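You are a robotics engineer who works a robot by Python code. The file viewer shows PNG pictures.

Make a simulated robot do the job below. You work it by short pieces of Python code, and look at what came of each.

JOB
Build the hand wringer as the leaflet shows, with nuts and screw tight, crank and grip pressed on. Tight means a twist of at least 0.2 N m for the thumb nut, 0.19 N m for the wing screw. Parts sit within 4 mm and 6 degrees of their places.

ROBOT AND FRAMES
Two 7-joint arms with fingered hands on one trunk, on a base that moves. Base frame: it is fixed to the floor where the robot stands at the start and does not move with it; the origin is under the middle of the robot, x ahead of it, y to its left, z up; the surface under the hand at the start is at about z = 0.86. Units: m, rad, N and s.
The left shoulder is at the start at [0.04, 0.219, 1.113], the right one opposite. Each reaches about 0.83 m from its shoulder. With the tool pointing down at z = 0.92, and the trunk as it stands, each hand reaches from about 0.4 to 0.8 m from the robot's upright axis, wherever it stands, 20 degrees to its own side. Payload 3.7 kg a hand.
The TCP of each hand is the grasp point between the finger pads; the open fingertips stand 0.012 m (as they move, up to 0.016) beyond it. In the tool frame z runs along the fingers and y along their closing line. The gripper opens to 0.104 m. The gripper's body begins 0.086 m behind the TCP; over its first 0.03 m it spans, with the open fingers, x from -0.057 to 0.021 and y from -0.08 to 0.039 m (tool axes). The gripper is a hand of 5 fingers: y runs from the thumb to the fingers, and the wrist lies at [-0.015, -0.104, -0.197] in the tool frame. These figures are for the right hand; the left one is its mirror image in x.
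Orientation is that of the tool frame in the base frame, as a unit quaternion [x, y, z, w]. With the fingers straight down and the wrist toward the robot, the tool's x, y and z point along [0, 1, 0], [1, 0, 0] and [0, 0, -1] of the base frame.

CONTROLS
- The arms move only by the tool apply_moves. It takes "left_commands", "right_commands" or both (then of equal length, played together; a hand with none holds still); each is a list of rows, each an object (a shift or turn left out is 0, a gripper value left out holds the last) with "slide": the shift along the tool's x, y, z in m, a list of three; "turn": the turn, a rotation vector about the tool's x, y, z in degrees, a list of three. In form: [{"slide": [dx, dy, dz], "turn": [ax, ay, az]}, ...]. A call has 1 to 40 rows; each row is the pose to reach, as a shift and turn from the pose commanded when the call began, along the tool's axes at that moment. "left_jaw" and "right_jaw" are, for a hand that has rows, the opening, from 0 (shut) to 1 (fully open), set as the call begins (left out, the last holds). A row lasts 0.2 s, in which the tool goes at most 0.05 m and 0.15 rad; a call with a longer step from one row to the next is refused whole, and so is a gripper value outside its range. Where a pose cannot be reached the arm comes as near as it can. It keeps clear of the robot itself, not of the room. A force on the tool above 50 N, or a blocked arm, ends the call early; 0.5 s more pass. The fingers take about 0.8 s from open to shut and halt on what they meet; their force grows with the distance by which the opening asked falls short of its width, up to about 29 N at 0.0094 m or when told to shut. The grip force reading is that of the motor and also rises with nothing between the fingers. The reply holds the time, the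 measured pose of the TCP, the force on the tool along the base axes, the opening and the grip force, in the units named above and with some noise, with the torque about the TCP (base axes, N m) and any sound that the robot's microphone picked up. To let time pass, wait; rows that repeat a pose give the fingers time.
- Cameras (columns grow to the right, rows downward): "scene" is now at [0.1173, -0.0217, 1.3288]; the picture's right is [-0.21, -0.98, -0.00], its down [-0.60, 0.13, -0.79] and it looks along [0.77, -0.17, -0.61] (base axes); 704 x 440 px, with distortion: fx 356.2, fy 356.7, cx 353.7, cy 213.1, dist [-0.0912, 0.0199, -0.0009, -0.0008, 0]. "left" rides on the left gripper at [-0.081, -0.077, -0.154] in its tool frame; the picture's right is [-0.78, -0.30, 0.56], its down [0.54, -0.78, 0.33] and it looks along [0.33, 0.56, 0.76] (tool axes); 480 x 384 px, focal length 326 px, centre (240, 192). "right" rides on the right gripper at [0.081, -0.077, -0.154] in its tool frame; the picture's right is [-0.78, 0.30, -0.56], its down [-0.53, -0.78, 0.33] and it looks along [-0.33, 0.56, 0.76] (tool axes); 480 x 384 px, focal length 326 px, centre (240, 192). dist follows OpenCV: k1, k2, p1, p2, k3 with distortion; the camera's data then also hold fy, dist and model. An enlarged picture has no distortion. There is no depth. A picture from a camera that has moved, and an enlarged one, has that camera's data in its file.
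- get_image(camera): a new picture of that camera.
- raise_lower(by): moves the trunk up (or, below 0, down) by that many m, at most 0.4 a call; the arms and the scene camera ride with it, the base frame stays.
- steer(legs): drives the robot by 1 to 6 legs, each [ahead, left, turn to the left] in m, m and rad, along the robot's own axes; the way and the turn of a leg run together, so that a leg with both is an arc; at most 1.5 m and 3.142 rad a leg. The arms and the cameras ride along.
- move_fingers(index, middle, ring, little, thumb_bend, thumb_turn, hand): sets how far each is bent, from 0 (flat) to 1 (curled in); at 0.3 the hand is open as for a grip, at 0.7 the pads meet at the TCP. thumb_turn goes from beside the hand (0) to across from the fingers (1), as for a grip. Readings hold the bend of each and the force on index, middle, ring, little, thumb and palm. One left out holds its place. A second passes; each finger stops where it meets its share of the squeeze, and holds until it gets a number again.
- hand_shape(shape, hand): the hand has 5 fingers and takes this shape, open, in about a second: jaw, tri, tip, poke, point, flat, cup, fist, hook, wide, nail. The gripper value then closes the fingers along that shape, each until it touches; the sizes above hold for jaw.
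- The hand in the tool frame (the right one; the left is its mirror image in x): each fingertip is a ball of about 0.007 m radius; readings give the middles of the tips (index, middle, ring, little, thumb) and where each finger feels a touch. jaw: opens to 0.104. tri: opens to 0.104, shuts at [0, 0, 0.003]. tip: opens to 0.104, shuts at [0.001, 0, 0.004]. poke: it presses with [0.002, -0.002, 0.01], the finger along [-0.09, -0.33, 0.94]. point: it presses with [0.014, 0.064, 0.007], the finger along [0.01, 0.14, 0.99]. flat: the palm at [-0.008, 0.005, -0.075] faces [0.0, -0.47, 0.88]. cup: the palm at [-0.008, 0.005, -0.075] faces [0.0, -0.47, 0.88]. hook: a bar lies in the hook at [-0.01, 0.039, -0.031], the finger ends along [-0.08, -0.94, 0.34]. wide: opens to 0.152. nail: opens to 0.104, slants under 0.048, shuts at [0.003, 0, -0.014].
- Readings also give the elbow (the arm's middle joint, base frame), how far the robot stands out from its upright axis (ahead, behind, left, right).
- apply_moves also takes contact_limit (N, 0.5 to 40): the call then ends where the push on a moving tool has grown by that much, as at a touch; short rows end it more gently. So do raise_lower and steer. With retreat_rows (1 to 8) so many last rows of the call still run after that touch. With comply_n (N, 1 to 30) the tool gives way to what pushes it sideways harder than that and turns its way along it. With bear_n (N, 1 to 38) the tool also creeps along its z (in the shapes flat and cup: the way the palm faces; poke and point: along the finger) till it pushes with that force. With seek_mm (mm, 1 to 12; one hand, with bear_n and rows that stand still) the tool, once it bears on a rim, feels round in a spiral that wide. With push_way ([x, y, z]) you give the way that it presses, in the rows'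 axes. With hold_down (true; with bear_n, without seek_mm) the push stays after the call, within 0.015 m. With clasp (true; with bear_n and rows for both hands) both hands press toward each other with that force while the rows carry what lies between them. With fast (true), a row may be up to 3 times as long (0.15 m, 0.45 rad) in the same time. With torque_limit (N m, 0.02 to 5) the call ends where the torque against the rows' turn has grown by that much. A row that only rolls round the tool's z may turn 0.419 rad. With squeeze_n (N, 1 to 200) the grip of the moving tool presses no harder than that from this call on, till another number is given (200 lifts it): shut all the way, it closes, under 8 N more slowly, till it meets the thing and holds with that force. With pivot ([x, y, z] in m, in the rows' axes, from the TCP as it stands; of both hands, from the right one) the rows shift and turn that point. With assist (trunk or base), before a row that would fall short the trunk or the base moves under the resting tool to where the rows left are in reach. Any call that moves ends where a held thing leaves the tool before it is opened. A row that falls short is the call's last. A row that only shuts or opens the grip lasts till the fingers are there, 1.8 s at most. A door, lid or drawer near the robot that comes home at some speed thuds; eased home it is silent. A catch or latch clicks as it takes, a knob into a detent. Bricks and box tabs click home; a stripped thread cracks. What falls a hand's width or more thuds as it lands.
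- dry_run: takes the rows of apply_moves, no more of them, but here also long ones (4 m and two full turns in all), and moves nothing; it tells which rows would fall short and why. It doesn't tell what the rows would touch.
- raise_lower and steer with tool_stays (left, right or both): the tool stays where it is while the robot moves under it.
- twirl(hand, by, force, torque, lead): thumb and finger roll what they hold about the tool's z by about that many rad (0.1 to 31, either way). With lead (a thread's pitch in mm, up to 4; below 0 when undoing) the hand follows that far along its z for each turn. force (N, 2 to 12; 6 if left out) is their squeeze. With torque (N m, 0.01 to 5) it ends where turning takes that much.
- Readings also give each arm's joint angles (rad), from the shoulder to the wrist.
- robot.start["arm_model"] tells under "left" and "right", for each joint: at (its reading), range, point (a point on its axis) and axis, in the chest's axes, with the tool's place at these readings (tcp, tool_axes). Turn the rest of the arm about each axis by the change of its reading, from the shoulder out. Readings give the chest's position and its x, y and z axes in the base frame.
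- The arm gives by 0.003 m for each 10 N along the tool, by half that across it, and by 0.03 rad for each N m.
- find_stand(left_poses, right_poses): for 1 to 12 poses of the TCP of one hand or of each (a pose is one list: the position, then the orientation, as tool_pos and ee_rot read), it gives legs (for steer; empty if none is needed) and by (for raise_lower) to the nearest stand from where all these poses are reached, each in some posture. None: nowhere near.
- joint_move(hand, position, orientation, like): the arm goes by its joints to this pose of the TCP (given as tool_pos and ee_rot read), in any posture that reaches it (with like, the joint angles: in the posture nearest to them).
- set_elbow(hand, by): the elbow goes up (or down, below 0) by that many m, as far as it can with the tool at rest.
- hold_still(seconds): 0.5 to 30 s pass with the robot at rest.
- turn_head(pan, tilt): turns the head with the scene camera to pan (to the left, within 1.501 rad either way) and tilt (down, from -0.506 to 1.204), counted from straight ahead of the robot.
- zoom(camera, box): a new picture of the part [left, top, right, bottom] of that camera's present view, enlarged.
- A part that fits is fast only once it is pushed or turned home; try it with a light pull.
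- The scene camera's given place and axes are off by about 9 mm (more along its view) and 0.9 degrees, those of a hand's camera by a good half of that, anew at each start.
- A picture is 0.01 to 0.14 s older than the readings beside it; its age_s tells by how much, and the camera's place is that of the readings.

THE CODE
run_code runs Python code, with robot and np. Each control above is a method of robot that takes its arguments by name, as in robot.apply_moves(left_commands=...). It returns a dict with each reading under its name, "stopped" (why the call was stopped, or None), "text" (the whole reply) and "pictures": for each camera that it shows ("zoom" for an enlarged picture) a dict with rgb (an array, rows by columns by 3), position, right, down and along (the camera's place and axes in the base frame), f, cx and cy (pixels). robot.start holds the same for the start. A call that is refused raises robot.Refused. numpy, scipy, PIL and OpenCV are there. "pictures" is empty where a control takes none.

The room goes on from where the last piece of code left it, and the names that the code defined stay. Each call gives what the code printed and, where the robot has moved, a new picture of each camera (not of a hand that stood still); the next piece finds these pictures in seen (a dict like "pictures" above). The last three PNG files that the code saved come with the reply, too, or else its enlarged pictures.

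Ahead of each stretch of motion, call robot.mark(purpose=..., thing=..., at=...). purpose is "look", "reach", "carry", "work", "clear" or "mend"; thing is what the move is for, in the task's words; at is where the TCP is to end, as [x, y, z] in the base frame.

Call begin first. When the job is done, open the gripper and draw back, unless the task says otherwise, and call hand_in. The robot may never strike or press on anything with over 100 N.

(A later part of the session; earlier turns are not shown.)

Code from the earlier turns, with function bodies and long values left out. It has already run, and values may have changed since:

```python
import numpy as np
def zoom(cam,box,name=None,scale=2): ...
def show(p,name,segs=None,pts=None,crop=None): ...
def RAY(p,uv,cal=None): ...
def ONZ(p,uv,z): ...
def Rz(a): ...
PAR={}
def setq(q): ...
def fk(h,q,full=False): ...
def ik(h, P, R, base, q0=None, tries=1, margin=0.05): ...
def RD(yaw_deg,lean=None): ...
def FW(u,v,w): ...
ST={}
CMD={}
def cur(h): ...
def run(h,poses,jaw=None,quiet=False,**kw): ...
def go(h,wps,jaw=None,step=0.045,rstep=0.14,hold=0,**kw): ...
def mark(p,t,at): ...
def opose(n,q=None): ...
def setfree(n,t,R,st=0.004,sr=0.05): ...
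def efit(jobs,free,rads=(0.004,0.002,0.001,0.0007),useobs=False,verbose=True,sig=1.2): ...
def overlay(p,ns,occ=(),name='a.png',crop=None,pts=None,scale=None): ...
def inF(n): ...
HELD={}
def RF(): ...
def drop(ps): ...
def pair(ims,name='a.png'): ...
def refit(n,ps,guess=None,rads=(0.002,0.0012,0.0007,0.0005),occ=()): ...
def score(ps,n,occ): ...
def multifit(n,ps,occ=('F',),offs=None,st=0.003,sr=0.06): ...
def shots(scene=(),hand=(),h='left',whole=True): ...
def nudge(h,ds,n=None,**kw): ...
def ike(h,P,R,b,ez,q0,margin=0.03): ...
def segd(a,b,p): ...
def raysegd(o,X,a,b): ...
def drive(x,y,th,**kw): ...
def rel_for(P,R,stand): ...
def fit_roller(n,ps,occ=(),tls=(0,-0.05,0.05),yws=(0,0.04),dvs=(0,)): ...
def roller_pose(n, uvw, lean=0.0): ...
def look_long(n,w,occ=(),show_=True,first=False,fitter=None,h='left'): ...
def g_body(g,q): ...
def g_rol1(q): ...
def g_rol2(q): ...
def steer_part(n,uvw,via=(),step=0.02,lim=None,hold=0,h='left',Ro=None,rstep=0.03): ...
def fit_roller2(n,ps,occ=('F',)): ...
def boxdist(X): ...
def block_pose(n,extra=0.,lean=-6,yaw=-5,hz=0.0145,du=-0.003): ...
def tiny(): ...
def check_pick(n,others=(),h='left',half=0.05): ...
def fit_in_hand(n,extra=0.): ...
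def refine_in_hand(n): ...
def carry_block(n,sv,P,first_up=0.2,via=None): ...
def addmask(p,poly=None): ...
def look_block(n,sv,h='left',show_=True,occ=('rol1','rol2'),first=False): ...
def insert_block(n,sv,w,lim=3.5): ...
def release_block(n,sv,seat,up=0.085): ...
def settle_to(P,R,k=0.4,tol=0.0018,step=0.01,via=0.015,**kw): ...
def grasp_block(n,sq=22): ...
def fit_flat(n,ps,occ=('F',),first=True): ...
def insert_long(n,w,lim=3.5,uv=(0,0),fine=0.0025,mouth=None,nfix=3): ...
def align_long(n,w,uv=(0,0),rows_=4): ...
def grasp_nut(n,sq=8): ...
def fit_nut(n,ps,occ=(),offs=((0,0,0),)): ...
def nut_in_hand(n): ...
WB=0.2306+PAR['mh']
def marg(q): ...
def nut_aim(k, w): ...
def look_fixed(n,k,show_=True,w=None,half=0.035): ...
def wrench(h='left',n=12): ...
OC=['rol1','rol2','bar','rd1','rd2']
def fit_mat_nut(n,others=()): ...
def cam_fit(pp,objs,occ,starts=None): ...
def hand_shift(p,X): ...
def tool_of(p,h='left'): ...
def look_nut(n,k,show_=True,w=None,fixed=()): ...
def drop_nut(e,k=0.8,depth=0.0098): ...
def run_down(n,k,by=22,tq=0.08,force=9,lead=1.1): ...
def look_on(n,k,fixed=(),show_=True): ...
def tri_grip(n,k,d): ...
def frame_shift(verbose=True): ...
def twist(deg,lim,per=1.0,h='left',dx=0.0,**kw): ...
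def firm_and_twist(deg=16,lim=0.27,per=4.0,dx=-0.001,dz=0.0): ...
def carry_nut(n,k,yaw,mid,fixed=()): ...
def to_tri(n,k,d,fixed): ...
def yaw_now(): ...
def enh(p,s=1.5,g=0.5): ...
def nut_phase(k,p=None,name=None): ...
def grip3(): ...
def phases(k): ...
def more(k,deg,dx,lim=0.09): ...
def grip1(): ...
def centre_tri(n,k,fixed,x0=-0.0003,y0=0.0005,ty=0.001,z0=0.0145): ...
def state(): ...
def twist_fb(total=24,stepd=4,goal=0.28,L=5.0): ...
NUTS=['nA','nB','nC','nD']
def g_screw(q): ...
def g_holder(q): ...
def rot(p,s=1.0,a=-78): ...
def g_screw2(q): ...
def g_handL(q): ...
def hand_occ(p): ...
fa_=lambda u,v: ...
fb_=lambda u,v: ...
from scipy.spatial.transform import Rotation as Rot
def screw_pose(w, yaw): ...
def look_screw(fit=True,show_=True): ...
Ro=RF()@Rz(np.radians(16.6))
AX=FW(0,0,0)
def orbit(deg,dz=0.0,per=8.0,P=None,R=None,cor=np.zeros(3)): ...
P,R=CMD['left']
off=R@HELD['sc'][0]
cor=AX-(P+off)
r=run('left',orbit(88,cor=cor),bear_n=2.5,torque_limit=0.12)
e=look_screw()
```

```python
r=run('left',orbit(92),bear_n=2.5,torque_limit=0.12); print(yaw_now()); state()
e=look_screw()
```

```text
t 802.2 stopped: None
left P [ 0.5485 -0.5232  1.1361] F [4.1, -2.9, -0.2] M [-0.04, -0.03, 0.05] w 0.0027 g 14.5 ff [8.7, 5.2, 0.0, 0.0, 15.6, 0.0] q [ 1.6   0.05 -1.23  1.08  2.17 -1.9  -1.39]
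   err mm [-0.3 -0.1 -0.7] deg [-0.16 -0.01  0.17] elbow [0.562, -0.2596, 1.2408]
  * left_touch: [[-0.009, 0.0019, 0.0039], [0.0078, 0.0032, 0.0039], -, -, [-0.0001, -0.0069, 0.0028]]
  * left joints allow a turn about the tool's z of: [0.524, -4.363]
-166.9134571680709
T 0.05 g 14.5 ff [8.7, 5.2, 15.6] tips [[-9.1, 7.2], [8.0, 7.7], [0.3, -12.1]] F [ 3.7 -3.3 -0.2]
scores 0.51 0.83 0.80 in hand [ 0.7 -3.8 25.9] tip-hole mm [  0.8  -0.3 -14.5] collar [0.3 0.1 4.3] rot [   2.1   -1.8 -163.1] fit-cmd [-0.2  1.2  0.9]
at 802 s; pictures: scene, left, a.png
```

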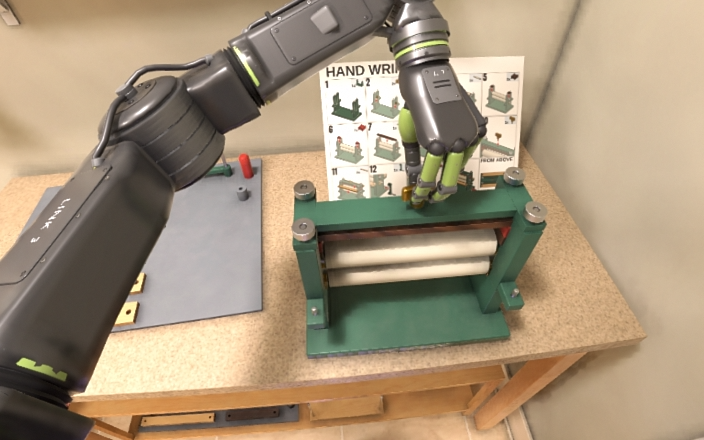

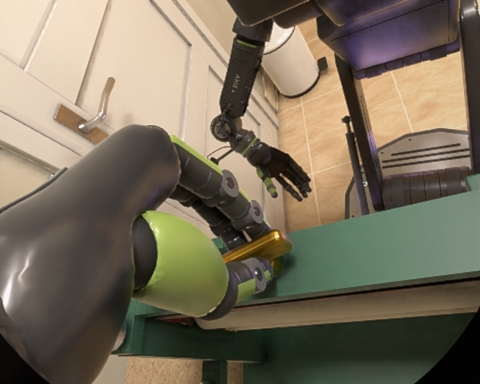

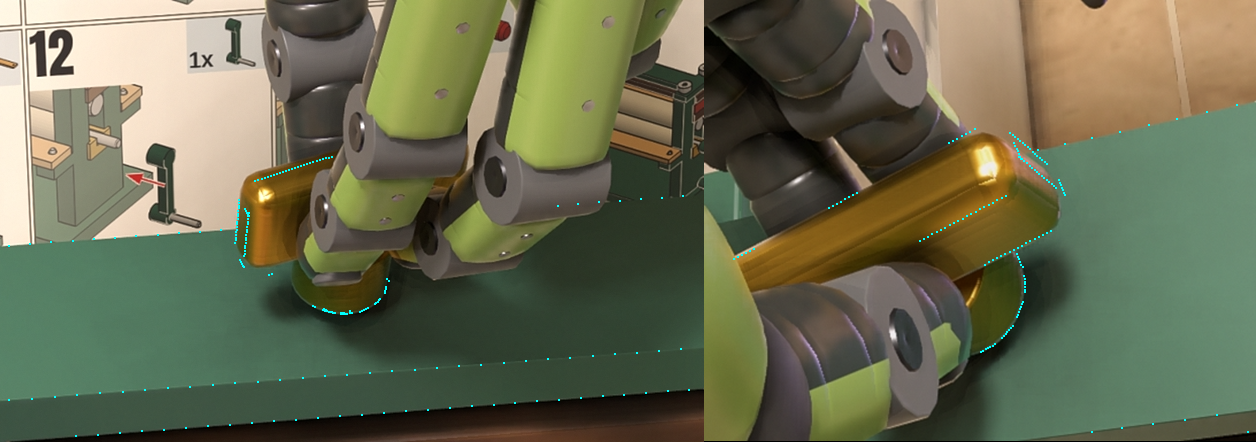

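```python
YS=12.0; gap=0.0045
def rolls(y0,y1,P0,P1,per):
    N=int(np.ceil(abs(y1-y0)/per)); return [(P0+(P1-P0)*(i+1)/N,RD(y0+(y1-y0)*(i+1)/N)) for i in range(N)]
def back_stroke(gap,y1):
    Pc=FW(0,0,WB+gap+0.0255); y0=yaw_now(); y0=y0-360 if y0>90 else y0
    P,R=CMD['left']
    r=run('left',[((P+Pc)/2,R),(Pc,RD(y0))],jaw=0.56,quiet=True)
    if ST['left_width']<0.048: r=run('left',[(Pc,RD(y0))],quiet=True)
    r=run('left',rolls(y0,y1,Pc,Pc,22.5),quiet=True)
    print('back',r['stopped'],np.round((cur('left')[0]-Pc)*1000,1),round(yaw_now(),1),r['left_elbow']); return r
def drive_stroke(y0,deg=182,dz=-0.0006,lim=0.11,sq=12,per=16):
    P,R=CMD['left']
    r=run('left',[(P,R)],jaw=0.0,squeeze_n=sq,quiet=True); state()
    r=run('left',rolls(y0,y0-deg,P,P+[0,0,dz],per),torque_limit=lim,quiet=True); print('drive',r['stopped'],round(yaw_now(),1),r['left_elbow']); state(); return r
def screw_on(show_=True):
    """the screw is on the hole's axis: fit its height and yaw from the head camera and the hand camera"""
    ps=shots(scene=[(FW(0,0,WB+0.02),0.04),(FW(0,0,0.2),0.16)],hand=[(215,200,335,296),(0,0,480,384)]); setq(PAR)
    P,R=tool_of(ps[2]); hand_occ(ps[2])
    for p in ps[2:]: addmask(p)
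    s1=cam_fit(ps[2:],['F','beam']+NUTS,OC+['sc','hand'],[(0,0)]); s0=cam_fit(ps[:2],['F','beam']+NUTS,OC+['sc','hand'],[(0,0)])
    for p in ps: p.pop('mask',None)
    setfree('hand',hand_shift(ps[3],P),R); best=None; g0=inF('sc')[0][2]-WB
    for dy in(0,5,-5,12):
      for dg in (0,-0.001):
        setfree('sc',FW(0,0,WB+g0+dg),Rz(np.radians(SY[0]+dy)),(0.0002,0.0002,0.002),(0.003,0.003,0.2))
        efit([(p,['sc'],['hand','beam']) for p in (ps[0],ps[2])],['sc_d*'],rads=(0.0015,0.001,0.0006,0.0004),verbose=False); s_=score([ps[0],ps[2]],'sc',['hand','beam'])
        if best is None or s_>best[0]: best=(s_,opose('sc'))
    setfree('sc',*best[1]); g=inF('sc')[0][2]-WB; y=np.degrees(np.arctan2(best[1][1][1,0],best[1][1][0,0]))
    print('score %.2f gap %.1f mm wing yaw %.1f (beam %.1f) hand %.1f'%(best[0],g*1000,y,np.degrees(PAR['F_a']),yaw_now()))
    if show_: pair([overlay(ps[0],['beam','sc'],OC+['hand'],name=None,scale=1),overlay(ps[2],['beam','sc'],OC+['hand'],name=None,scale=1.15)],'a.png')
    drop(ps); return g,y
back_stroke(gap,YS)
SY=[13.0]; g,y=screw_on()
```

```text
back None [-0.9  0.3 -0.3] 11.9 [0.5123, -0.2513, 1.3997]
score 0.74 gap 5.1 mm wing yaw 10.9 (beam -4.3) hand 11.9
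at 806 s; pictures: scene, left, a.png
```

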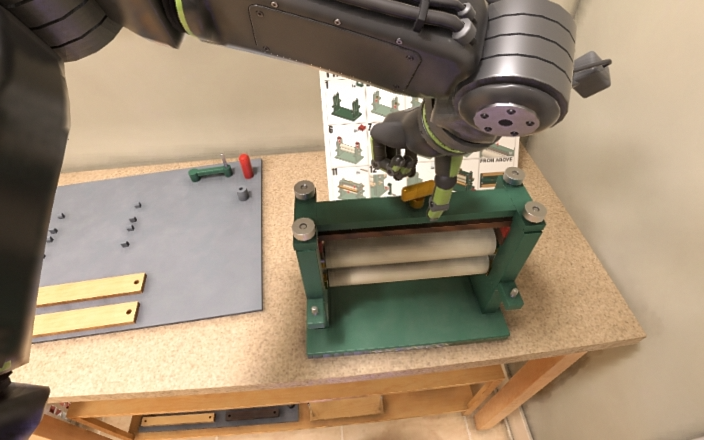

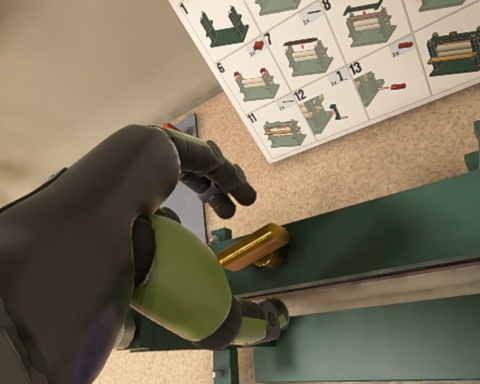

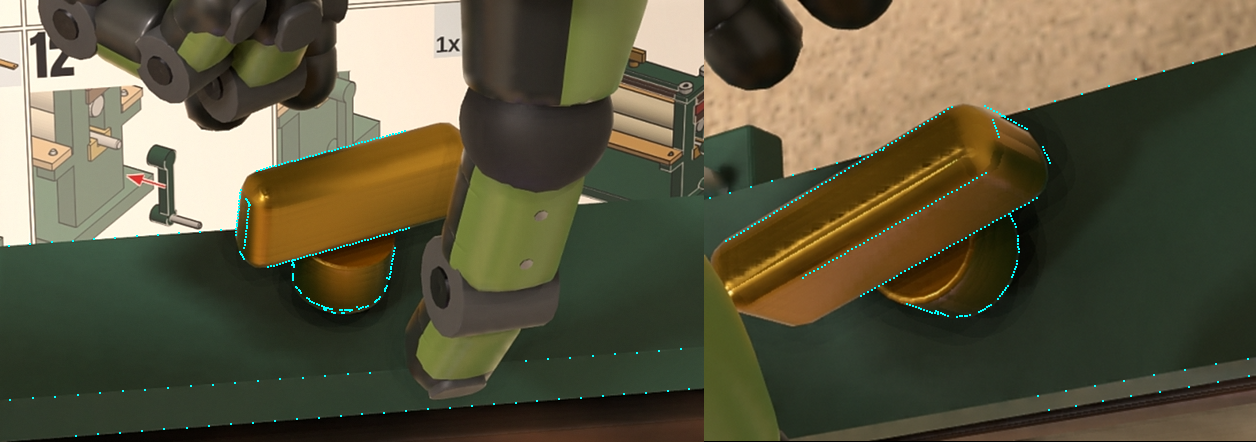

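```python
gap=0.005
for i in range(2):
    r=drive_stroke(YS,181)
    if r['stopped']: break
    gap-=0.0007
    back_stroke(gap,YS); SY=[YS]; g,y=screw_on()
    if abs(y-YS)>10: break
```

```text
T 0.00 g 12.2 ff [6.0, 4.4, 10.6] tips [[-7.7, 9.9], [7.5, 11.4], [-0.3, -9.4]] F [-2.  -0.4 -0.3]
drive None -168.8 [0.5629, -0.2448, 1.259]
T 0.06 g 12.4 ff [5.7, 2.9, 10.5] tips [[-7.7, 9.9], [8.1, 10.1], [1.2, -9.9]] F [ 3.3 -1.5  0.6]
back None [-1.8  1.  -0.8] 11.9 [0.5067, -0.2497, 1.4069]
score 0.79 gap 4.5 mm wing yaw 14.3 (beam -4.3) hand 11.9
T 0.01 g 12.4 ff [3.9, 4.2, 7.0] tips [[-9.0, 12.3], [9.5, 11.2], [0.6, -8.7]] F [-0.2  1.8  0.8]
drive None -168.6 [0.565, -0.2438, 1.2614]
T 0.01 g 11.9 ff [5.9, 4.1, 12.5] tips [[-9.4, 9.9], [8.2, 9.8], [0.3, -10.0]] F [ 2.  -2.6  0.8]
back None [0.2 2.8 1.6] 12.2 [0.4995, -0.2492, 1.4164]
score 0.76 gap 4.0 mm wing yaw 16.1 (beam -4.3) hand 12.2
at 828 s; pictures: scene, a.png
```

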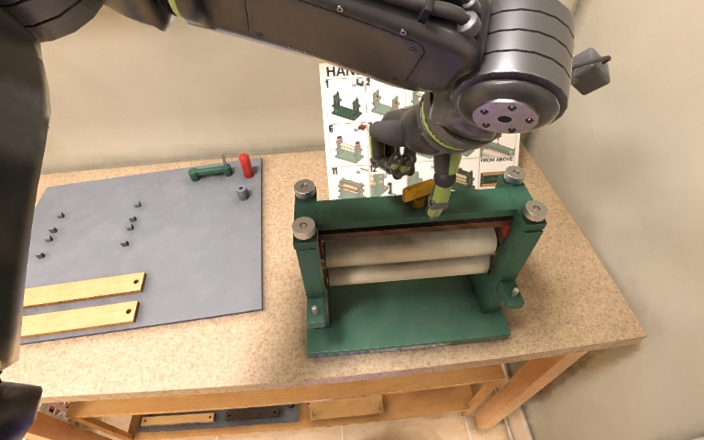

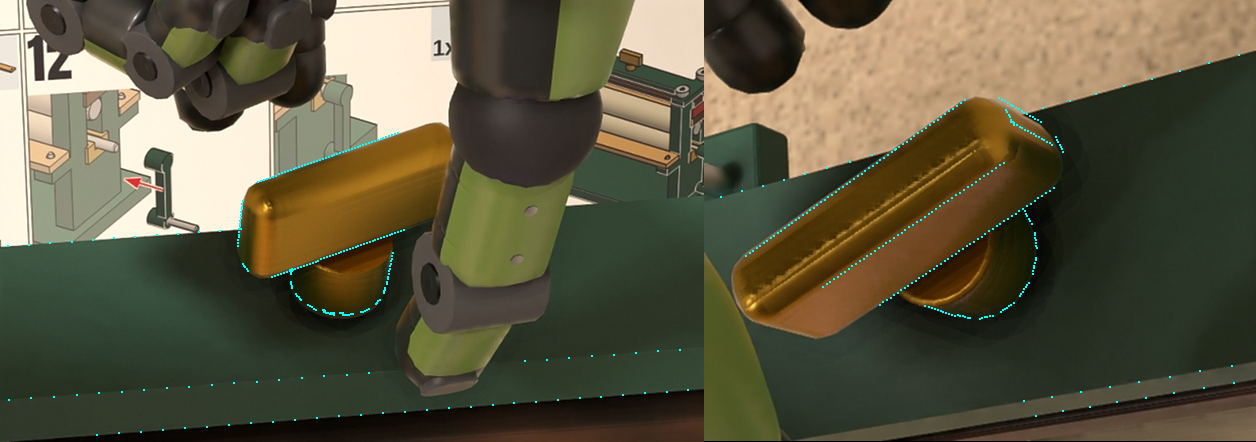

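```python
gap=g; YS=14.0
for i in range(4):
    r=drive_stroke(12.0 if i==0 else YS,182 if i==0 else 184)
    if r['stopped']: break
    gap-=0.00062
    back_stroke(gap,YS); SY=[YS]; g,y=screw_on()
    if abs(y-YS)>10: break
```

```text
T 0.03 g 12.2 ff [6.7, 5.4, 10.3] tips [[-8.9, 10.9], [8.7, 9.9], [-0.1, -9.5]] F [ 0.5  2.7 -0.1]
drive None -169.5 [0.5609, -0.2453, 1.2634]
T 0.04 g 11.9 ff [6.5, 5.0, 12.1] tips [[-7.9, 10.0], [8.8, 8.9], [0.9, -10.8]] F [ 3.2 -1.   0.1]
back None [-1.4  1.6  0.5] 14.1 [0.4856, -0.2563, 1.4311]
score 0.56 gap 4.3 mm wing yaw 15.2 (beam -4.3) hand 14.1
T 0.00 g 11.7 ff [5.6, 5.5, 9.6] tips [[-9.4, 11.5], [8.9, 11.0], [0.1, -9.0]] F [-0.4  2.  -0.6]
drive None -169.7 [0.5668, -0.2437, 1.2672]
T 0.03 g 11.5 ff [4.8, 3.4, 12.3] tips [[-8.3, 10.1], [8.7, 8.1], [0.8, -11.0]] F [ 3.  -4.1 -0.2]
back None [-2.   2.   0.9] 14.4 [0.4666, -0.2634, 1.448]
score 0.61 gap 3.7 mm wing yaw 15.7 (beam -4.3) hand 14.4
T -0.01 g 11.9 ff [5.8, 4.6, 10.3] tips [[-8.7, 11.5], [9.1, 11.2], [0.0, -8.3]] F [-1.5  0.3 -0. ]
drive None -169.5 [0.5609, -0.2436, 1.275]
T 0.03 g 11.8 ff [5.2, 3.4, 11.6] tips [[-8.4, 10.4], [9.0, 9.7], [1.4, -10.3]] F [ 3.2 -2.8 -0.2]
back None [-0.7  0.5  1. ] 14.4 [0.4655, -0.2609, 1.45]
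score 0.75 gap 2.2 mm wing yaw 13.7 (beam -4.3) hand 14.4
T -0.02 g 11.6 ff [5.3, 6.9, 9.8] tips [[-8.4, 8.3], [9.1, 8.9], [0.1, -10.3]] F [ 0.3  1.8 -0.1]
drive None -169.6 [0.5615, -0.2421, 1.2774]
T 0.03 g 11.8 ff [6.2, 5.8, 11.0] tips [[-8.2, 10.1], [7.7, 9.2], [0.8, -11.9]] F [5.3 0.8 0.1]
back None [-0.3 -0.6  0.1] 14.4 [0.4563, -0.2624, 1.4526]
score 0.60 gap 2.4 mm wing yaw 13.8 (beam -4.3) hand 14.4
at 870 s; pictures: scene, a.png
```

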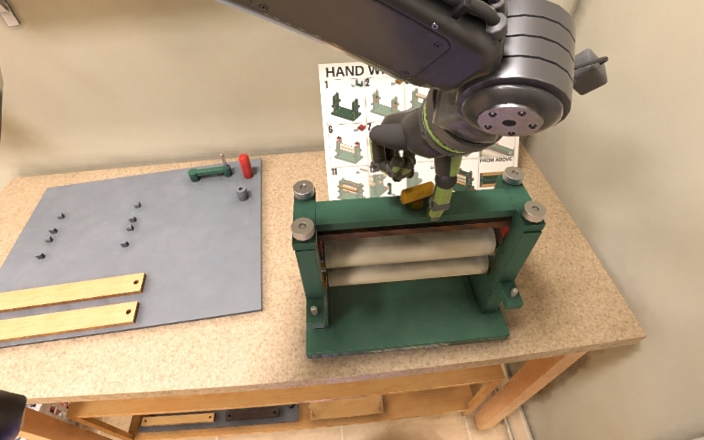

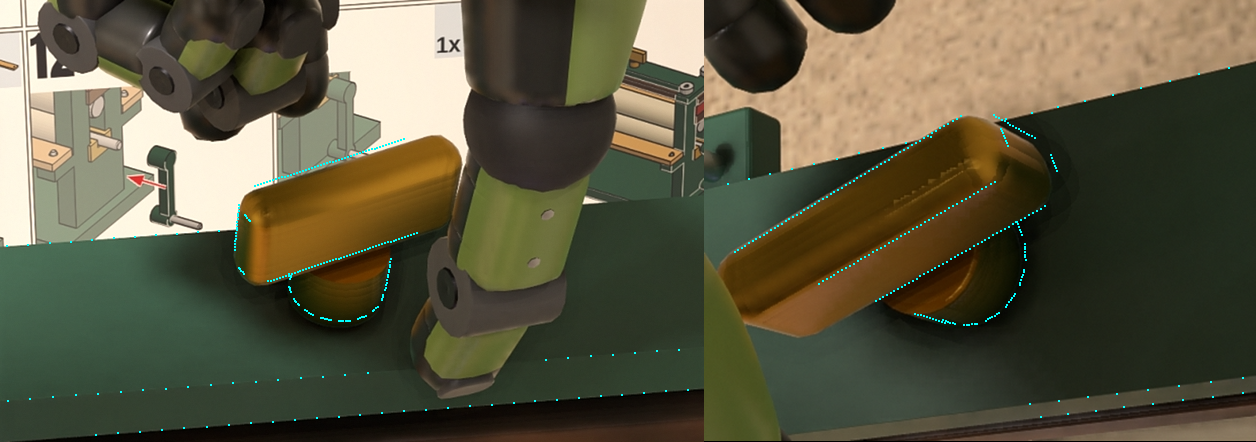

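```python
gap=0.0014; setfree('sc',FW(0,0,WB+gap),Rz(np.radians(YS)))
for i in range(2):
    r=drive_stroke(YS,184,sq=18,lim=0.10,per=13)
    if r['stopped'] or r['left_moment'][2]>0.09: break
    gap-=0.00062
    back_stroke(gap,YS); SY=[YS]; setfree('sc',FW(0,0,WB+gap),Rz(np.radians(YS))); g,y=screw_on()
    if abs(y-YS)>10: break
```

```text
T 0.00 g 18.6 ff [5.8, 5.7, 10.7] tips [[-9.3, 10.3], [8.0, 11.4], [0.2, -10.2]] F [ 0.7  1.6 -0. ]
drive stopped in row 15 (left hand): the torque grew by the amount asked; the commanded pose is now the measured one -160.7 [0.5631, -0.2225, 1.2787]
T 0.07 g 17.5 ff [10.8, 6.2, 17.7] tips [[-7.3, 10.5], [10.1, 8.4], [0.8, -9.5]] F [ 2.9 -0.9 -0.5]
at 877 s; pictures: scene, left
```

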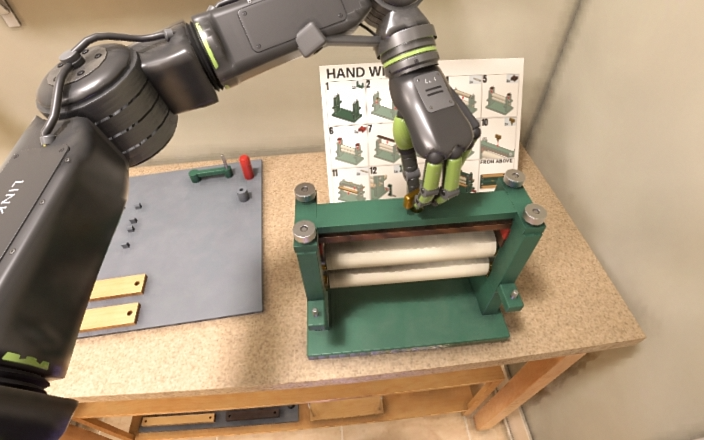

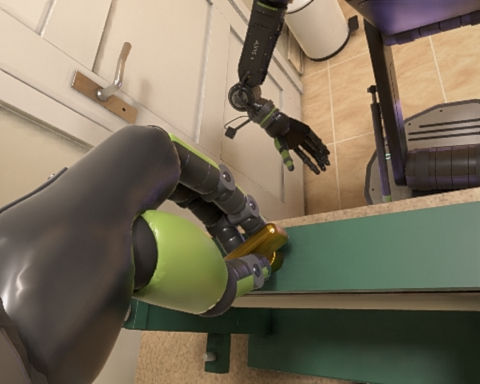

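```python
back_stroke(0.0003,22.0); SY=[23.0]; setfree('sc',FW(0,0,WB+0.0006),Rz(np.radians(23))); g,y=screw_on()
```

```text
back None [0.2 1.1 0.1] 22.3 [0.4714, -0.2751, 1.4389]
score 0.62 gap 1.3 mm wing yaw 27.8 (beam -4.3) hand 22.3
at 882 s; pictures: scene, left, a.png
```

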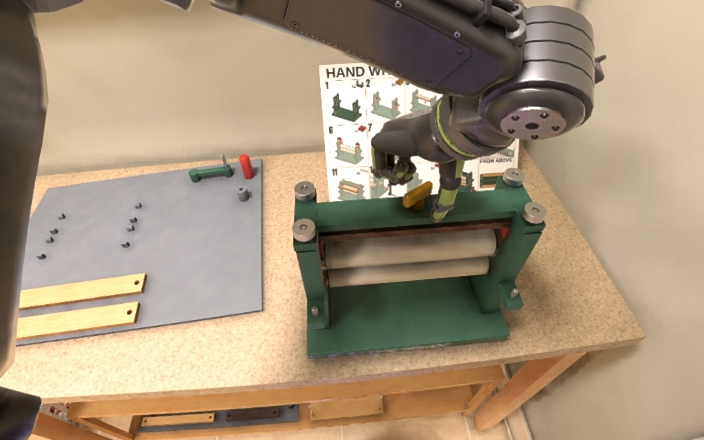

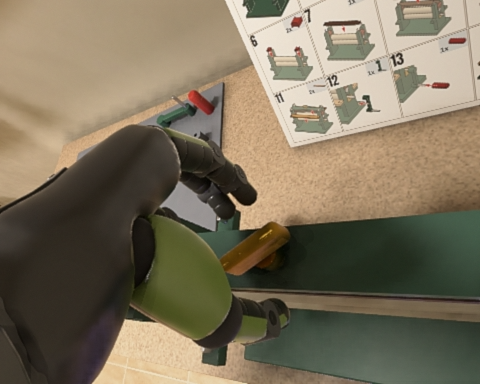

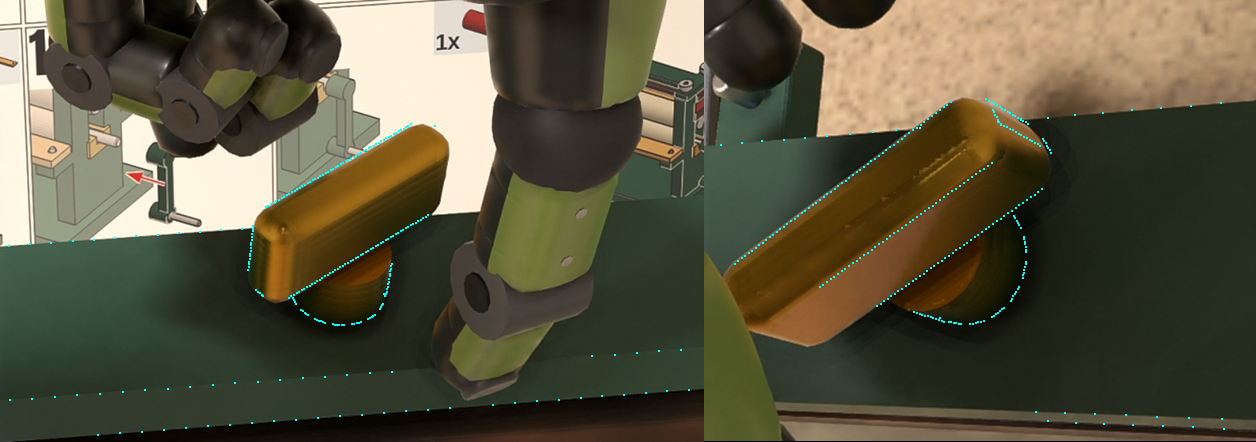

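```python
r=run('left',[CMD['left']]*2,jaw=0.0,squeeze_n=22,quiet=True); T0,ft,F=state()
r=twist(36,0.25-max(0,T0),per=3.0); state()
SY=[yaw_now()+12]; g,y=screw_on()
```

```text
T 0.03 g 21.9 ff [11.7, 9.8, 19.8] tips [[-8.4, 10.1], [7.3, 8.2], [0.1, -10.0]] F [0.6 1.4 0.2]
t 888.1 stopped: stopped in row 9 (left hand): the torque grew by the amount asked; the commanded pose is now the measured one
left P [ 0.5515 -0.518   1.1324] F [0.9, 2.3, 0.1] M [-0.01, -0.07, 0.33] w 0.0033 g 21.3 ff [20.8, 5.9, 0.0, 0.0, 24.8, 0.1] q [ 2.26  0.1  -1.87  1.9   1.56 -1.42  1.97]
   err mm [ 1.1  2.8 -0.1] deg [ 0.4 -0.7 12.7] elbow [0.5005, -0.2277, 1.4269]
  * left_touch: [[-0.0122, 0.0081, 0.0051], [0.0069, 0.0007, 0.0034], -, -, [-0.0018, -0.0056, 0.0028]]
  * left joints allow a turn about the tool's z of: [4.189, -1.745]
  * stopped in row 9 (left hand): the torque grew by the amount asked; the commanded pose is now the measured one
turned [-0.2  0.1 23.6] [[-0.0109, 0.0104, 0.0054], [0.0083, 0.0065, 0.0027]] [-0.0028, -0.0114, 0.0031] F tool [ 2.3  0.8 -0.1]
T 0.33 g 21.3 ff [20.8, 5.9, 24.8] tips [[-10.9, 10.4], [8.3, 6.5], [-2.8, -11.4]] F [ 2.3  0.8 -0.1]
score 0.80 gap 0.9 mm wing yaw 17.7 (beam -4.3) hand -1.3
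at 888 s; pictures: scene, left, a.png
```

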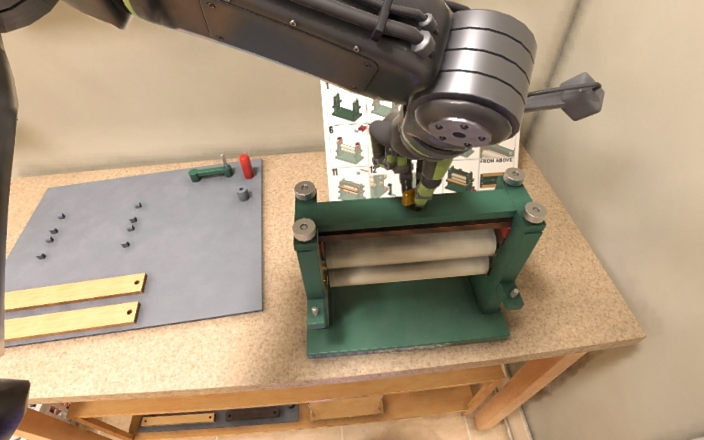

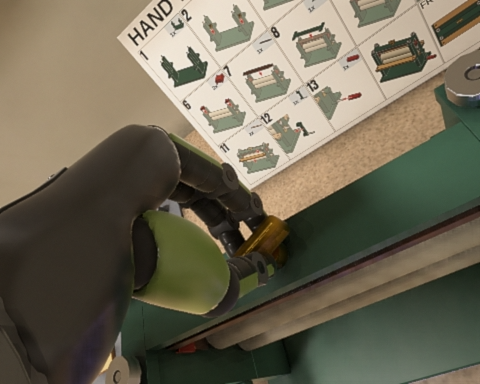

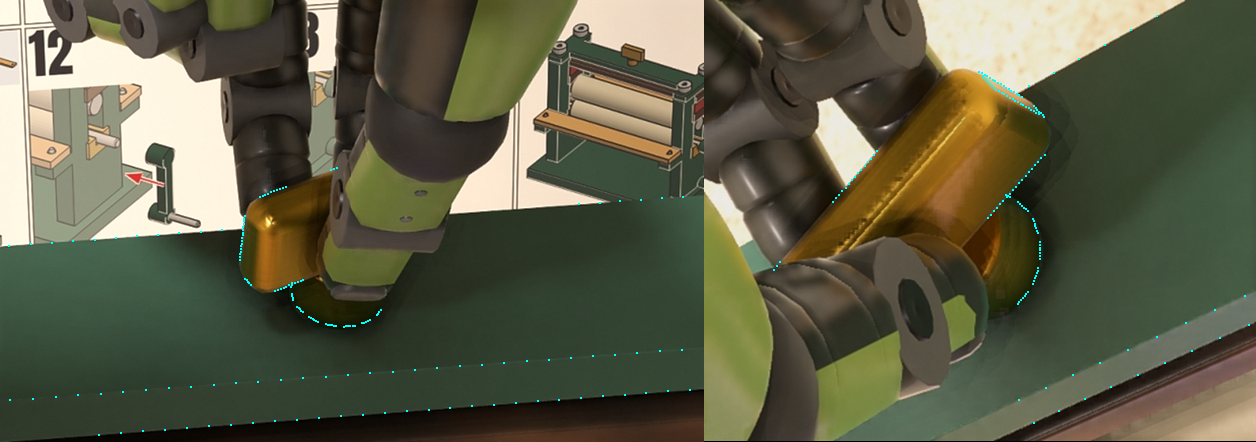

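```python
P0,R0_=CMD['left']
mark('clear','wing screw',P0+[0,0.03,0.06])
r=run('left',[(P0,RD(4))],jaw=0.5,quiet=True)
r=go('left',[(P0+[0,0,0.035],RD(2)),(P0+[0.0,0.05,0.065],RD(-5))],step=0.025)
SY=[17.7]; g,y=screw_on()
def obst(X):
    """distance from points to the frame (as boxes), the leaflet, table and walls"""
    X=np.atleast_2d(X); tf,Rf=opose('F'); L=(X-tf)@Rf; out={}
    def bx(lo,hi): return np.linalg.norm(np.maximum(np.maximum(np.array(lo)-L,L-np.array(hi)),0),axis=1)
    out['frame']=np.min([bx([-0.049,0.126,0],[0.049,0.154,0.257]),bx([-0.049,-0.154,0],[0.049,-0.126,0.257]),bx([-0.0224,-0.13,0.09],[0.0224,0.13,0.243]),bx([-0.012,-0.023,0.24],[0.012,0.023,0.275]),bx([-0.088,-0.164,0],[0.088,0.164,0.019]),bx([-0.093,0.128,0.108],[0.093,0.152,0.133]),bx([-0.093,-0.152,0.108],[0.093,-0.128,0.133])],0)
    out['leaf']=np.linalg.norm(np.maximum(np.maximum(np.array([0.82,-0.87,0.86])-X,X-np.array([0.98,-0.43,1.17])),0),axis=1)
    out['table']=np.linalg.norm(np.maximum(np.maximum(np.array([0.42,-0.95,0.80])-X,X-np.array([1.05,0.6,0.868])),0),axis=1)
    out['wall']=np.minimum(X[:,1]+0.955,1.03-X[:,0])
    return out
def armclear(h,q,b):
    T,Rt,pts,ax=fk(h,q,True); Rb=Rz(b[2]); o=np.array([b[0],b[1],b[3]]); Pw=pts@Rb.T+o; T=Rb@T+o; Rt=Rb@Rt; sx=-1 if h=='left' else 1
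    f=np.linspace(0,1,8)[:,None]; parts=[(Pw[1]+(Pw[3]-Pw[1])*f,0.062),(Pw[3]+(Pw[5]-Pw[3])*f,0.052),(Pw[5]+(Pw[6]-Pw[5])*f,0.045),(T+(Rt@np.array([sx*0.087,-0.087,-0.168]))[None],0.028),(T+np.array([[-sx*0.015,-0.104+0.07*s,-0.197+0.09*s] for s in(0,0.3,0.6)])@Rt.T,0.036)]
    res={}
    for X,rad in parts:
        for k,v in obst(X).items(): res[k]=min(res.get(k,9),v.min()-rad)
    return res,Pw
def board_R(side,lean,yaw0=None):
    # side -1 front, +1 back; the hand's top leans outward by lean degrees
    y=np.degrees(PAR['F_a'])+(yaw0 if yaw0 is not None else (0 if side<0 else -180))
    return Rot.from_rotvec(RF()@np.array([0,np.radians(lean)*side,0])).as_matrix()@RD(y)
Pb=FW(0.0719,0,0.130)
qs=np.array([1.71,0.01,-1.43,1.02,2.27,-1.96,-1.76])
for st in [(0.16,-0.38,-0.25),(0.22,-0.38,-0.25),(0.22,-0.36,-0.6),(0.2,-0.3,-0.9),(0.22,-0.42,-0.5),(0.22,-0.45,-0.8),(0.22,-0.35,-1.2)]:
  for cz in(1.226,1.15):
    q,e,el=ik('left',Pb,board_R(1,9),(*st,cz),qs); c,Pw=armclear('left',q,(*st,cz))
    print(st,cz,np.round(q,2),round(e,3),np.round(el,2),{k:round(v,3) for k,v in c.items()})
```

```text
t 890.6 stopped: None
left P [ 0.552  -0.4698  1.1963] F [-0.3, 0.5, -0.8] M [-0.01, 0.02, 0.02] w 0.0525 g 0.0 ff [0.0, 0.0, 0.1, 0.1, 0.0, 0.0] q [ 2.36  0.32 -1.78  1.99  1.64 -1.45  1.77]
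   err mm [ 0.5 -1.8 -1.1] deg [-0.24  0.09 -0.84] elbow [0.4879, -0.158, 1.4416]
  * left joints allow a turn about the tool's z of: [4.014, -1.92]
score 0.73 gap 0.8 mm wing yaw 18.0 (beam -4.3) hand -5.8
(0.16, -0.38, -0.25) 1.226 [ 1.59 -0.29 -2.31  0.29  2.81 -1.96 -2.4 ] 0.015 [ 0.52 -0.35  1.22] {'frame': np.float64(0.034), 'leaf': np.float64(0.03), 'table': np.float64(0.226), 'wall': np.float64(0.239)}
(0.16, -0.38, -0.25) 1.15 [ 1.76 -0.2  -2.19  0.47  2.81 -1.96 -2.29] 0.019 [ 0.53 -0.33  1.2 ] {'frame': np.float64(0.019), 'leaf': np.float64(0.034), 'table': np.float64(0.225), 'wall': np.float64(0.243)}
(0.22, -0.38, -0.25) 1.226 [ 1.45 -0.1  -1.54  0.74  2.17 -1.92 -2.02] 0.0 [ 0.6  -0.3   1.19] {'frame': np.float64(0.021), 'leaf': np.float64(0.014), 'table': np.float64(0.222), 'wall': np.float64(0.224)}
(0.22, -0.38, -0.25) 1.15 [ 1.64 -0.09 -1.63  0.76  2.39 -1.96 -1.97] 0.0 [ 0.6  -0.3   1.17] {'frame': np.float64(0.009), 'leaf': np.float64(0.014), 'table': np.float64(0.222), 'wall': np.float64(0.224)}
(0.22, -0.36, -0.6) 1.226 [ 1.42  0.44 -1.49  1.24  2.22 -1.73 -1.77] 0.0 [ 0.68 -0.27  1.18] {'frame': np.float64(0.061), 'leaf': np.float64(0.014), 'table': np.float64(0.222), 'wall': np.float64(0.223)}
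(0.22, -0.36, -0.6) 1.15 [ 1.54  0.45 -1.44  1.25  2.31 -1.82 -1.67] 0.0 [ 0.69 -0.27  1.14] {'frame': np.float64(0.05), 'leaf': np.float64(0.014), 'table': np.float64(0.213), 'wall': np.float64(0.224)}
(0.2, -0.3, -0.9) 1.226 [ 1.4   0.73 -1.47  1.3   2.24 -1.67 -1.73] 0.0 [ 0.7  -0.26  1.19] {'frame': np.float64(0.074), 'leaf': np.float64(0.014), 'table': np.float64(0.222), 'wall': np.float64(0.223)}
(0.2, -0.3, -0.9) 1.15 [ 1.52  0.74 -1.42  1.31  2.32 -1.77 -1.61] 0.0 [ 0.71 -0.26  1.14] {'frame': np.float64(0.064), 'leaf': np.float64(0.014), 'table': np.float64(0.212), 'wall': np.float64(0.224)}
(0.22, -0.42, -0.5) 1.226 [ 1.42  0.48 -1.5   1.34  2.22 -1.76 -1.8 ] 0.0 [ 0.67 -0.27  1.18] {'frame': np.float64(0.054), 'leaf': np.float64(0.014), 'table': np.float64(0.222), 'wall': np.float64(0.223)}
(0.22, -0.42, -0.5) 1.15 [ 1.53  0.48 -1.44  1.35  2.31 -1.85 -1.69] 0.0 [ 0.68 -0.27  1.14] {'frame': np.float64(0.042), 'leaf': np.float64(0.014), 'table': np.float64(0.212), 'wall': np.float64(0.224)}
(0.22, -0.45, -0.8) 1.226 [ 1.36  1.05 -1.46  1.75  2.25 -1.64 -1.71] 0.0 [ 0.71 -0.26  1.19] {'frame': np.float64(0.051), 'leaf': np.float64(0.014), 'table': np.float64(0.222), 'wall': np.float64(0.223)}
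(0.22, -0.45, -0.8) 1.15 [ 1.49  1.06 -1.39  1.77  2.36 -1.75 -1.59] 0.0 [ 0.72 -0.26  1.14] {'frame': np.float64(0.004), 'leaf': np.float64(0.014), 'table': np.float64(0.21), 'wall': np.float64(0.224)}
(0.22, -0.35, -1.2) 1.226 [ 1.32  1.4  -1.46  1.83  2.3  -1.49 -1.67] 0.0 [ 0.75 -0.26  1.21] {'frame': np.float64(0.062), 'leaf': np.float64(0.014), 'table': np.float64(0.222), 'wall': np.float64(0.215)}
(0.22, -0.35, -1.2) 1.15 [ 1.47  1.41 -1.39  1.84  2.38 -1.64 -1.51] 0.0 [ 0.75 -0.26  1.15] {'frame': np.float64(0.015), 'leaf': np.float64(0.014), 'table': np.float64(0.217), 'wall': np.float64(0.215)}
at 891 s; pictures: scene, left, a.png
```

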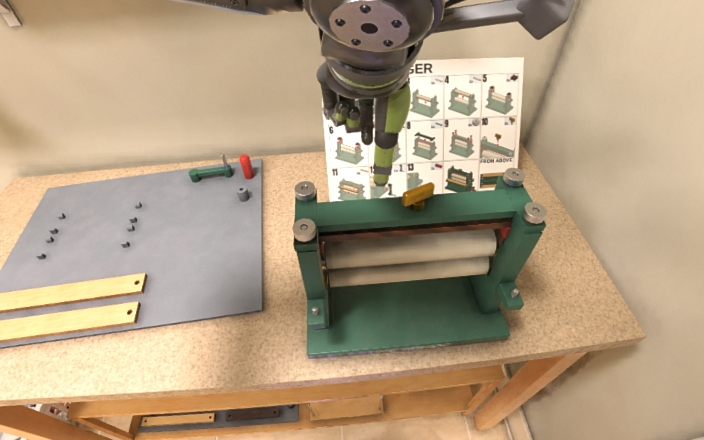

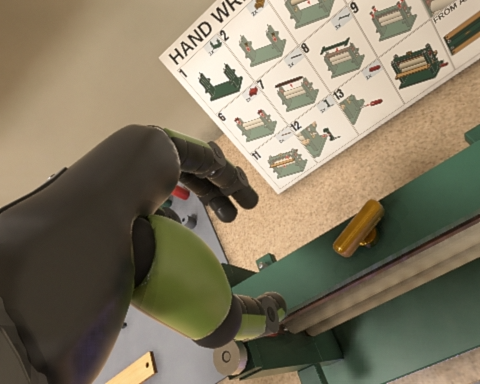

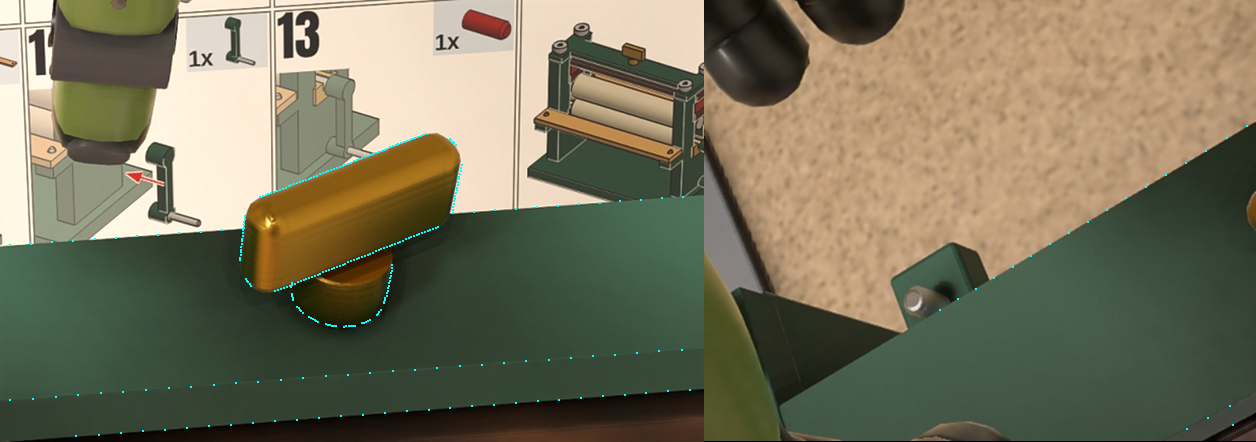

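```python
Z1=zoom('scene',[440,240,704,405],scale=2); show(Z1,'a.png')
Z2=zoom('scene',[470,0,704,146],scale=1.5); show(Z2,'b.png')
```

```text
at 891 s; pictures: a.png, b.png
```

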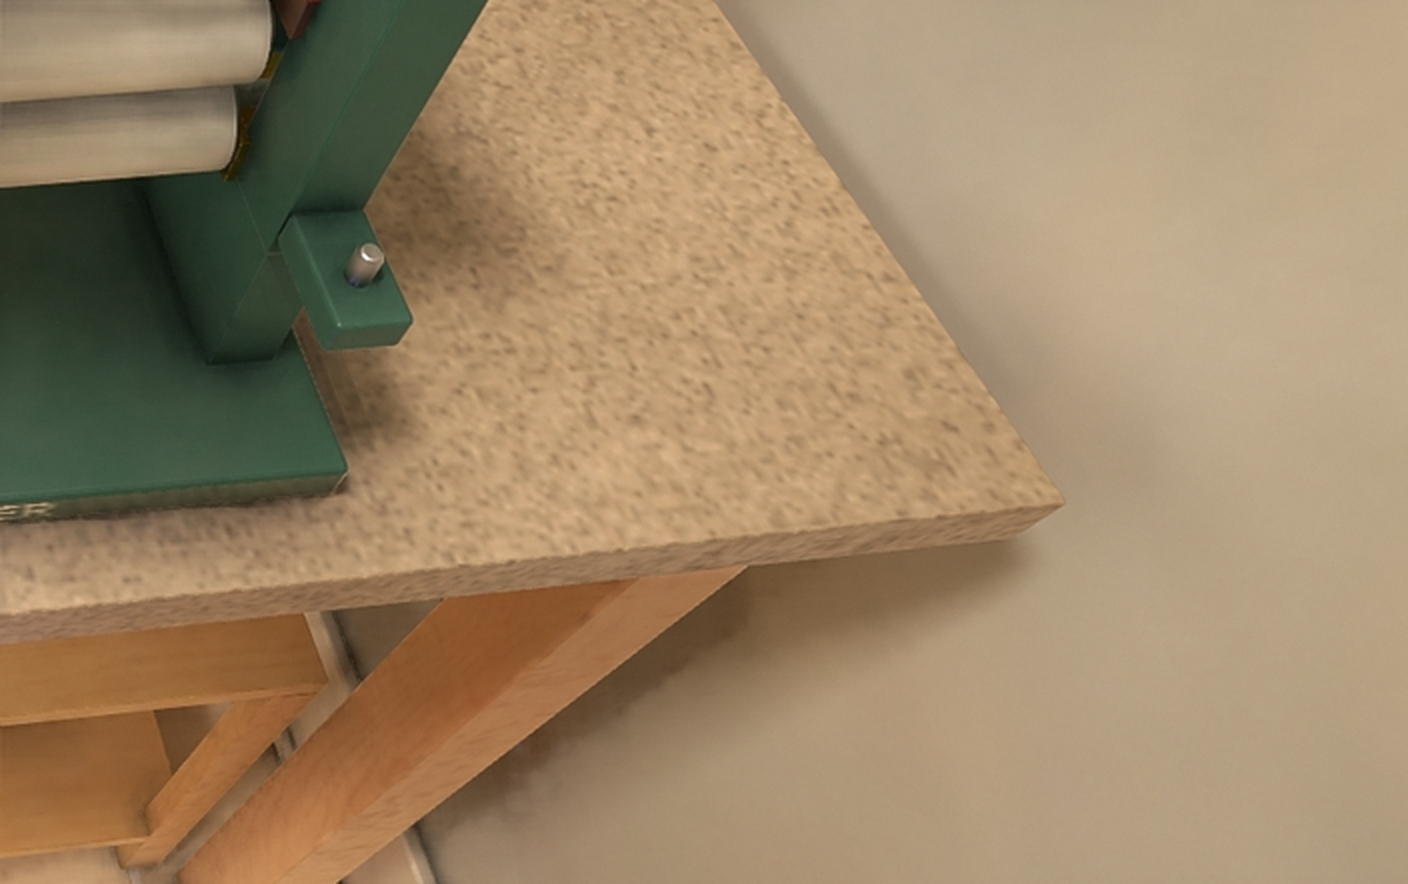

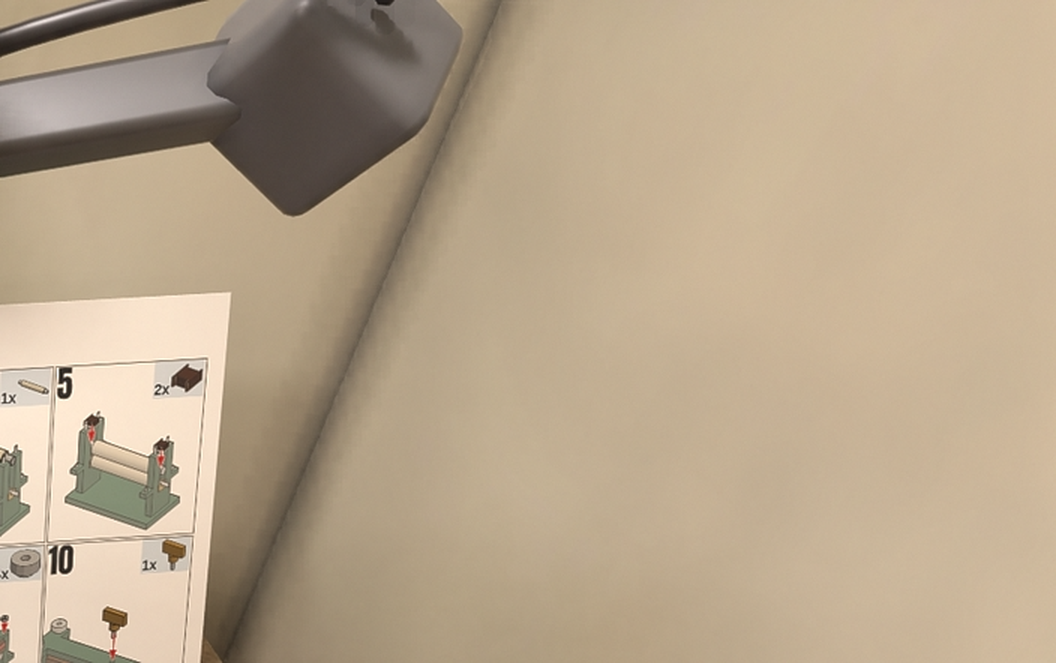

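```python
zt=PAR['zt']
print('table corner',ONZ(Z1,(1064,503),zt),'right edge',ONZ(Z1,(715,0),zt),'front edge',ONZ(Z1,(0,612),zt))
for h_ in(0.06,0.09): print('skirting top',ONZ(Z1,(437,884),h_),ONZ(Z1,(335,615),h_))
o,v=RAY(Z2,(230,655)); print('corner ray',[np.round(o+v*(x-o[0])/v[0],3) for x in(1.0,1.03,1.06)])
def Rphi(phi,psi=0.0,thumb=1):
    """final tool axes in frame coords: z leans phi below +v; psi turns the whole about v (hand toward the front)"""
    p=np.radians(phi); z=np.array([0,np.cos(p),-np.sin(p)]); y=np.array([thumb*1.,0,0]); R=np.stack([np.cross(y,z),y,z],1)
    return RF()@Rot.from_rotvec([0,-np.radians(psi),0]).as_matrix()@R
q0=np.array([1.75,0.13,-1.49,1.42,1.35,-1.17,0.65])
for st in [(0.20,-0.36,-0.6),(0.15,-0.46,-0.6),(0.10,-0.46,-0.5),(0.15,-0.5,-0.9),(0.05,-0.5,-0.5)]:
    print(st)
    for nm,P_,R_ in(('crank45',FW(0,-0.2,0.1135),Rphi(45)),('crank55',FW(0,-0.2,0.1135),Rphi(55)),('grip75',FW(0,-0.27,0.0335),Rphi(75,30)),('grip66',FW(0,-0.27,0.0335),Rphi(66,0))):
        q,e,el=ik('left',P_,R_,(*st,1.226),q0,tries=4); c,Pw=armclear('left',q,(*st,1.226))
        print('  ',nm,np.round(q,2),round(e,3),np.round(el,2),{k:round(float(v),3) for k,v in c.items()})
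```

```text
table corner [ 0.4056 -0.9189  0.8643] right edge [ 0.6246 -0.9343  0.8643] front edge [ 0.4287 -0.5523  0.8643]
skirting top [ 0.4447 -1.0141  0.06  ] [ 0.6314 -1.0263  0.06  ]
skirting top [ 0.4405 -1.0007  0.09  ] [ 0.6231 -1.0126  0.09  ]
corner ray [array([ 1.   , -1.013,  0.811]), array([ 1.03 , -1.038,  0.787]), array([ 1.06 , -1.063,  0.762])]
(0.2, -0.36, -0.6)
   crank45 [ 1.51 -0.35 -1.74  0.97  1.05 -1.96  1.45] 0.071 [ 0.52 -0.47  1.21] {'frame': 0.006, 'leaf': 0.237, 'table': 0.187, 'wall': 0.106}
   crank55 [ 1.48 -0.35 -1.67  0.97  0.98 -1.96  1.53] 0.047 [ 0.52 -0.47  1.2 ] {'frame': 0.006, 'leaf': 0.237, 'table': 0.199, 'wall': 0.098}
   grip75 [ 1.12 -0.35 -1.75  1.04  0.21 -1.87  1.84] 0.082 [ 0.48 -0.44  1.06] {'frame': -0.027, 'leaf': 0.26, 'table': 0.09, 'wall': 0.115}
   grip66 [ 1.22 -0.35 -1.54  0.86  0.65 -1.76  1.6 ] 0.076 [ 0.52 -0.47  1.17] {'frame': -0.032, 'leaf': 0.249, 'table': 0.136, 'wall': 0.087}
(0.15, -0.46, -0.6)
   crank45 [ 1.64 -0.35 -2.09  0.98  1.4  -1.96  1.48] 0.004 [ 0.48 -0.57  1.24] {'frame': 0.029, 'leaf': 0.289, 'table': 0.142, 'wall': 0.037}
   crank55 [ 1.63 -0.23 -1.94  1.16  1.29 -1.95  1.64] 0.0 [ 0.51 -0.55  1.24] {'frame': 0.025, 'leaf': 0.259, 'table': 0.17, 'wall': 0.046}
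   grip75 [ 0.79 -0.35 -1.29  1.01 -0.49 -1.96  1.48] 0.002 [ 0.41 -0.52  1.03] {'frame': 0.02, 'leaf': 0.35, 'table': 0.084, 'wall': 0.023}
   grip66 [ 1.23 -0.35 -1.57  0.8   0.64 -1.87  1.5 ] 0.001 [ 0.46 -0.56  1.13] {'frame': -0.009, 'leaf': 0.298, 'table': 0.12, 'wall': -0.003}
(0.1, -0.46, -0.5)
   crank45 [ 1.51 -0.35 -1.87  0.83  1.01 -1.96  1.26] 0.015 [ 0.43 -0.54  1.2 ] {'frame': 0.03, 'leaf': 0.316, 'table': 0.149, 'wall': 0.048}
   crank55 [ 1.6  -0.33 -1.96  0.91  1.2  -1.85  1.42] 0.0 [ 0.44 -0.53  1.23] {'frame': 0.036, 'leaf': 0.315, 'table': 0.17, 'wall': 0.046}
   grip75 [ 1.01 -0.35 -1.57  0.92 -0.08 -1.83  1.63] 0.009 [ 0.39 -0.52  1.07] {'frame': 0.04, 'leaf': 0.364, 'table': 0.086, 'wall': 0.032}
   grip66 [ 1.25 -0.35 -1.57  0.76  0.61 -1.72  1.4 ] 0.02 [ 0.42 -0.53  1.14] {'frame': 0.019, 'leaf': 0.319, 'table': 0.131, 'wall': 0.02}
(0.15, -0.5, -0.9)
   crank45 [ 1.77  0.11 -2.18  1.54  1.6  -1.95  1.87] 0.0 [ 0.55 -0.63  1.28] {'frame': 0.053, 'leaf': 0.226, 'table': 0.139, 'wall': 0.034}
   crank55 [ 1.76  0.23 -2.07  1.69  1.49 -1.94  2.01] 0.0 [ 0.58 -0.6   1.28] {'frame': 0.044, 'leaf': 0.2, 'table': 0.17, 'wall': 0.046}
   grip75 [ 1.57 -0.11 -2.32  1.52  1.14 -1.93  2.52] 0.0 [ 0.5  -0.67  1.21] {'frame': 0.01, 'leaf': 0.259, 'table': 0.084, 'wall': 0.021}
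   grip66 [ 1.48  0.17 -1.92  1.45  1.16 -1.87  2.01] 0.0 [ 0.57 -0.62  1.19] {'frame': -0.011, 'leaf': 0.192, 'table': 0.12, 'wall': -0.004}
(0.05, -0.5, -0.5)
   crank45 [ 1.58 -0.29 -2.06  0.83  1.18 -1.86  1.23] 0.0 [ 0.4  -0.56  1.22] {'frame': 0.05, 'leaf': 0.317, 'table': 0.139, 'wall': 0.033}
   crank55 [ 1.62 -0.15 -1.96  1.05  1.16 -1.81  1.4 ] 0.0 [ 0.43 -0.53  1.24] {'frame': 0.041, 'leaf': 0.316, 'table': 0.17, 'wall': 0.046}
   grip75 [ 1.32 -0.27 -2.03  1.01  0.52 -1.75  1.92] 0.0 [ 0.39 -0.55  1.14] {'frame': 0.064, 'leaf': 0.366, 'table': 0.084, 'wall': 0.021}
   grip66 [ 1.41 -0.34 -1.95  0.65  1.04 -1.56  1.4 ] 0.0 [ 0.38 -0.57  1.17] {'frame': 0.043, 'leaf': 0.319, 'table': 0.12, 'wall': -0.004}
at 891 s; pictures: none, as the robot has not moved
```

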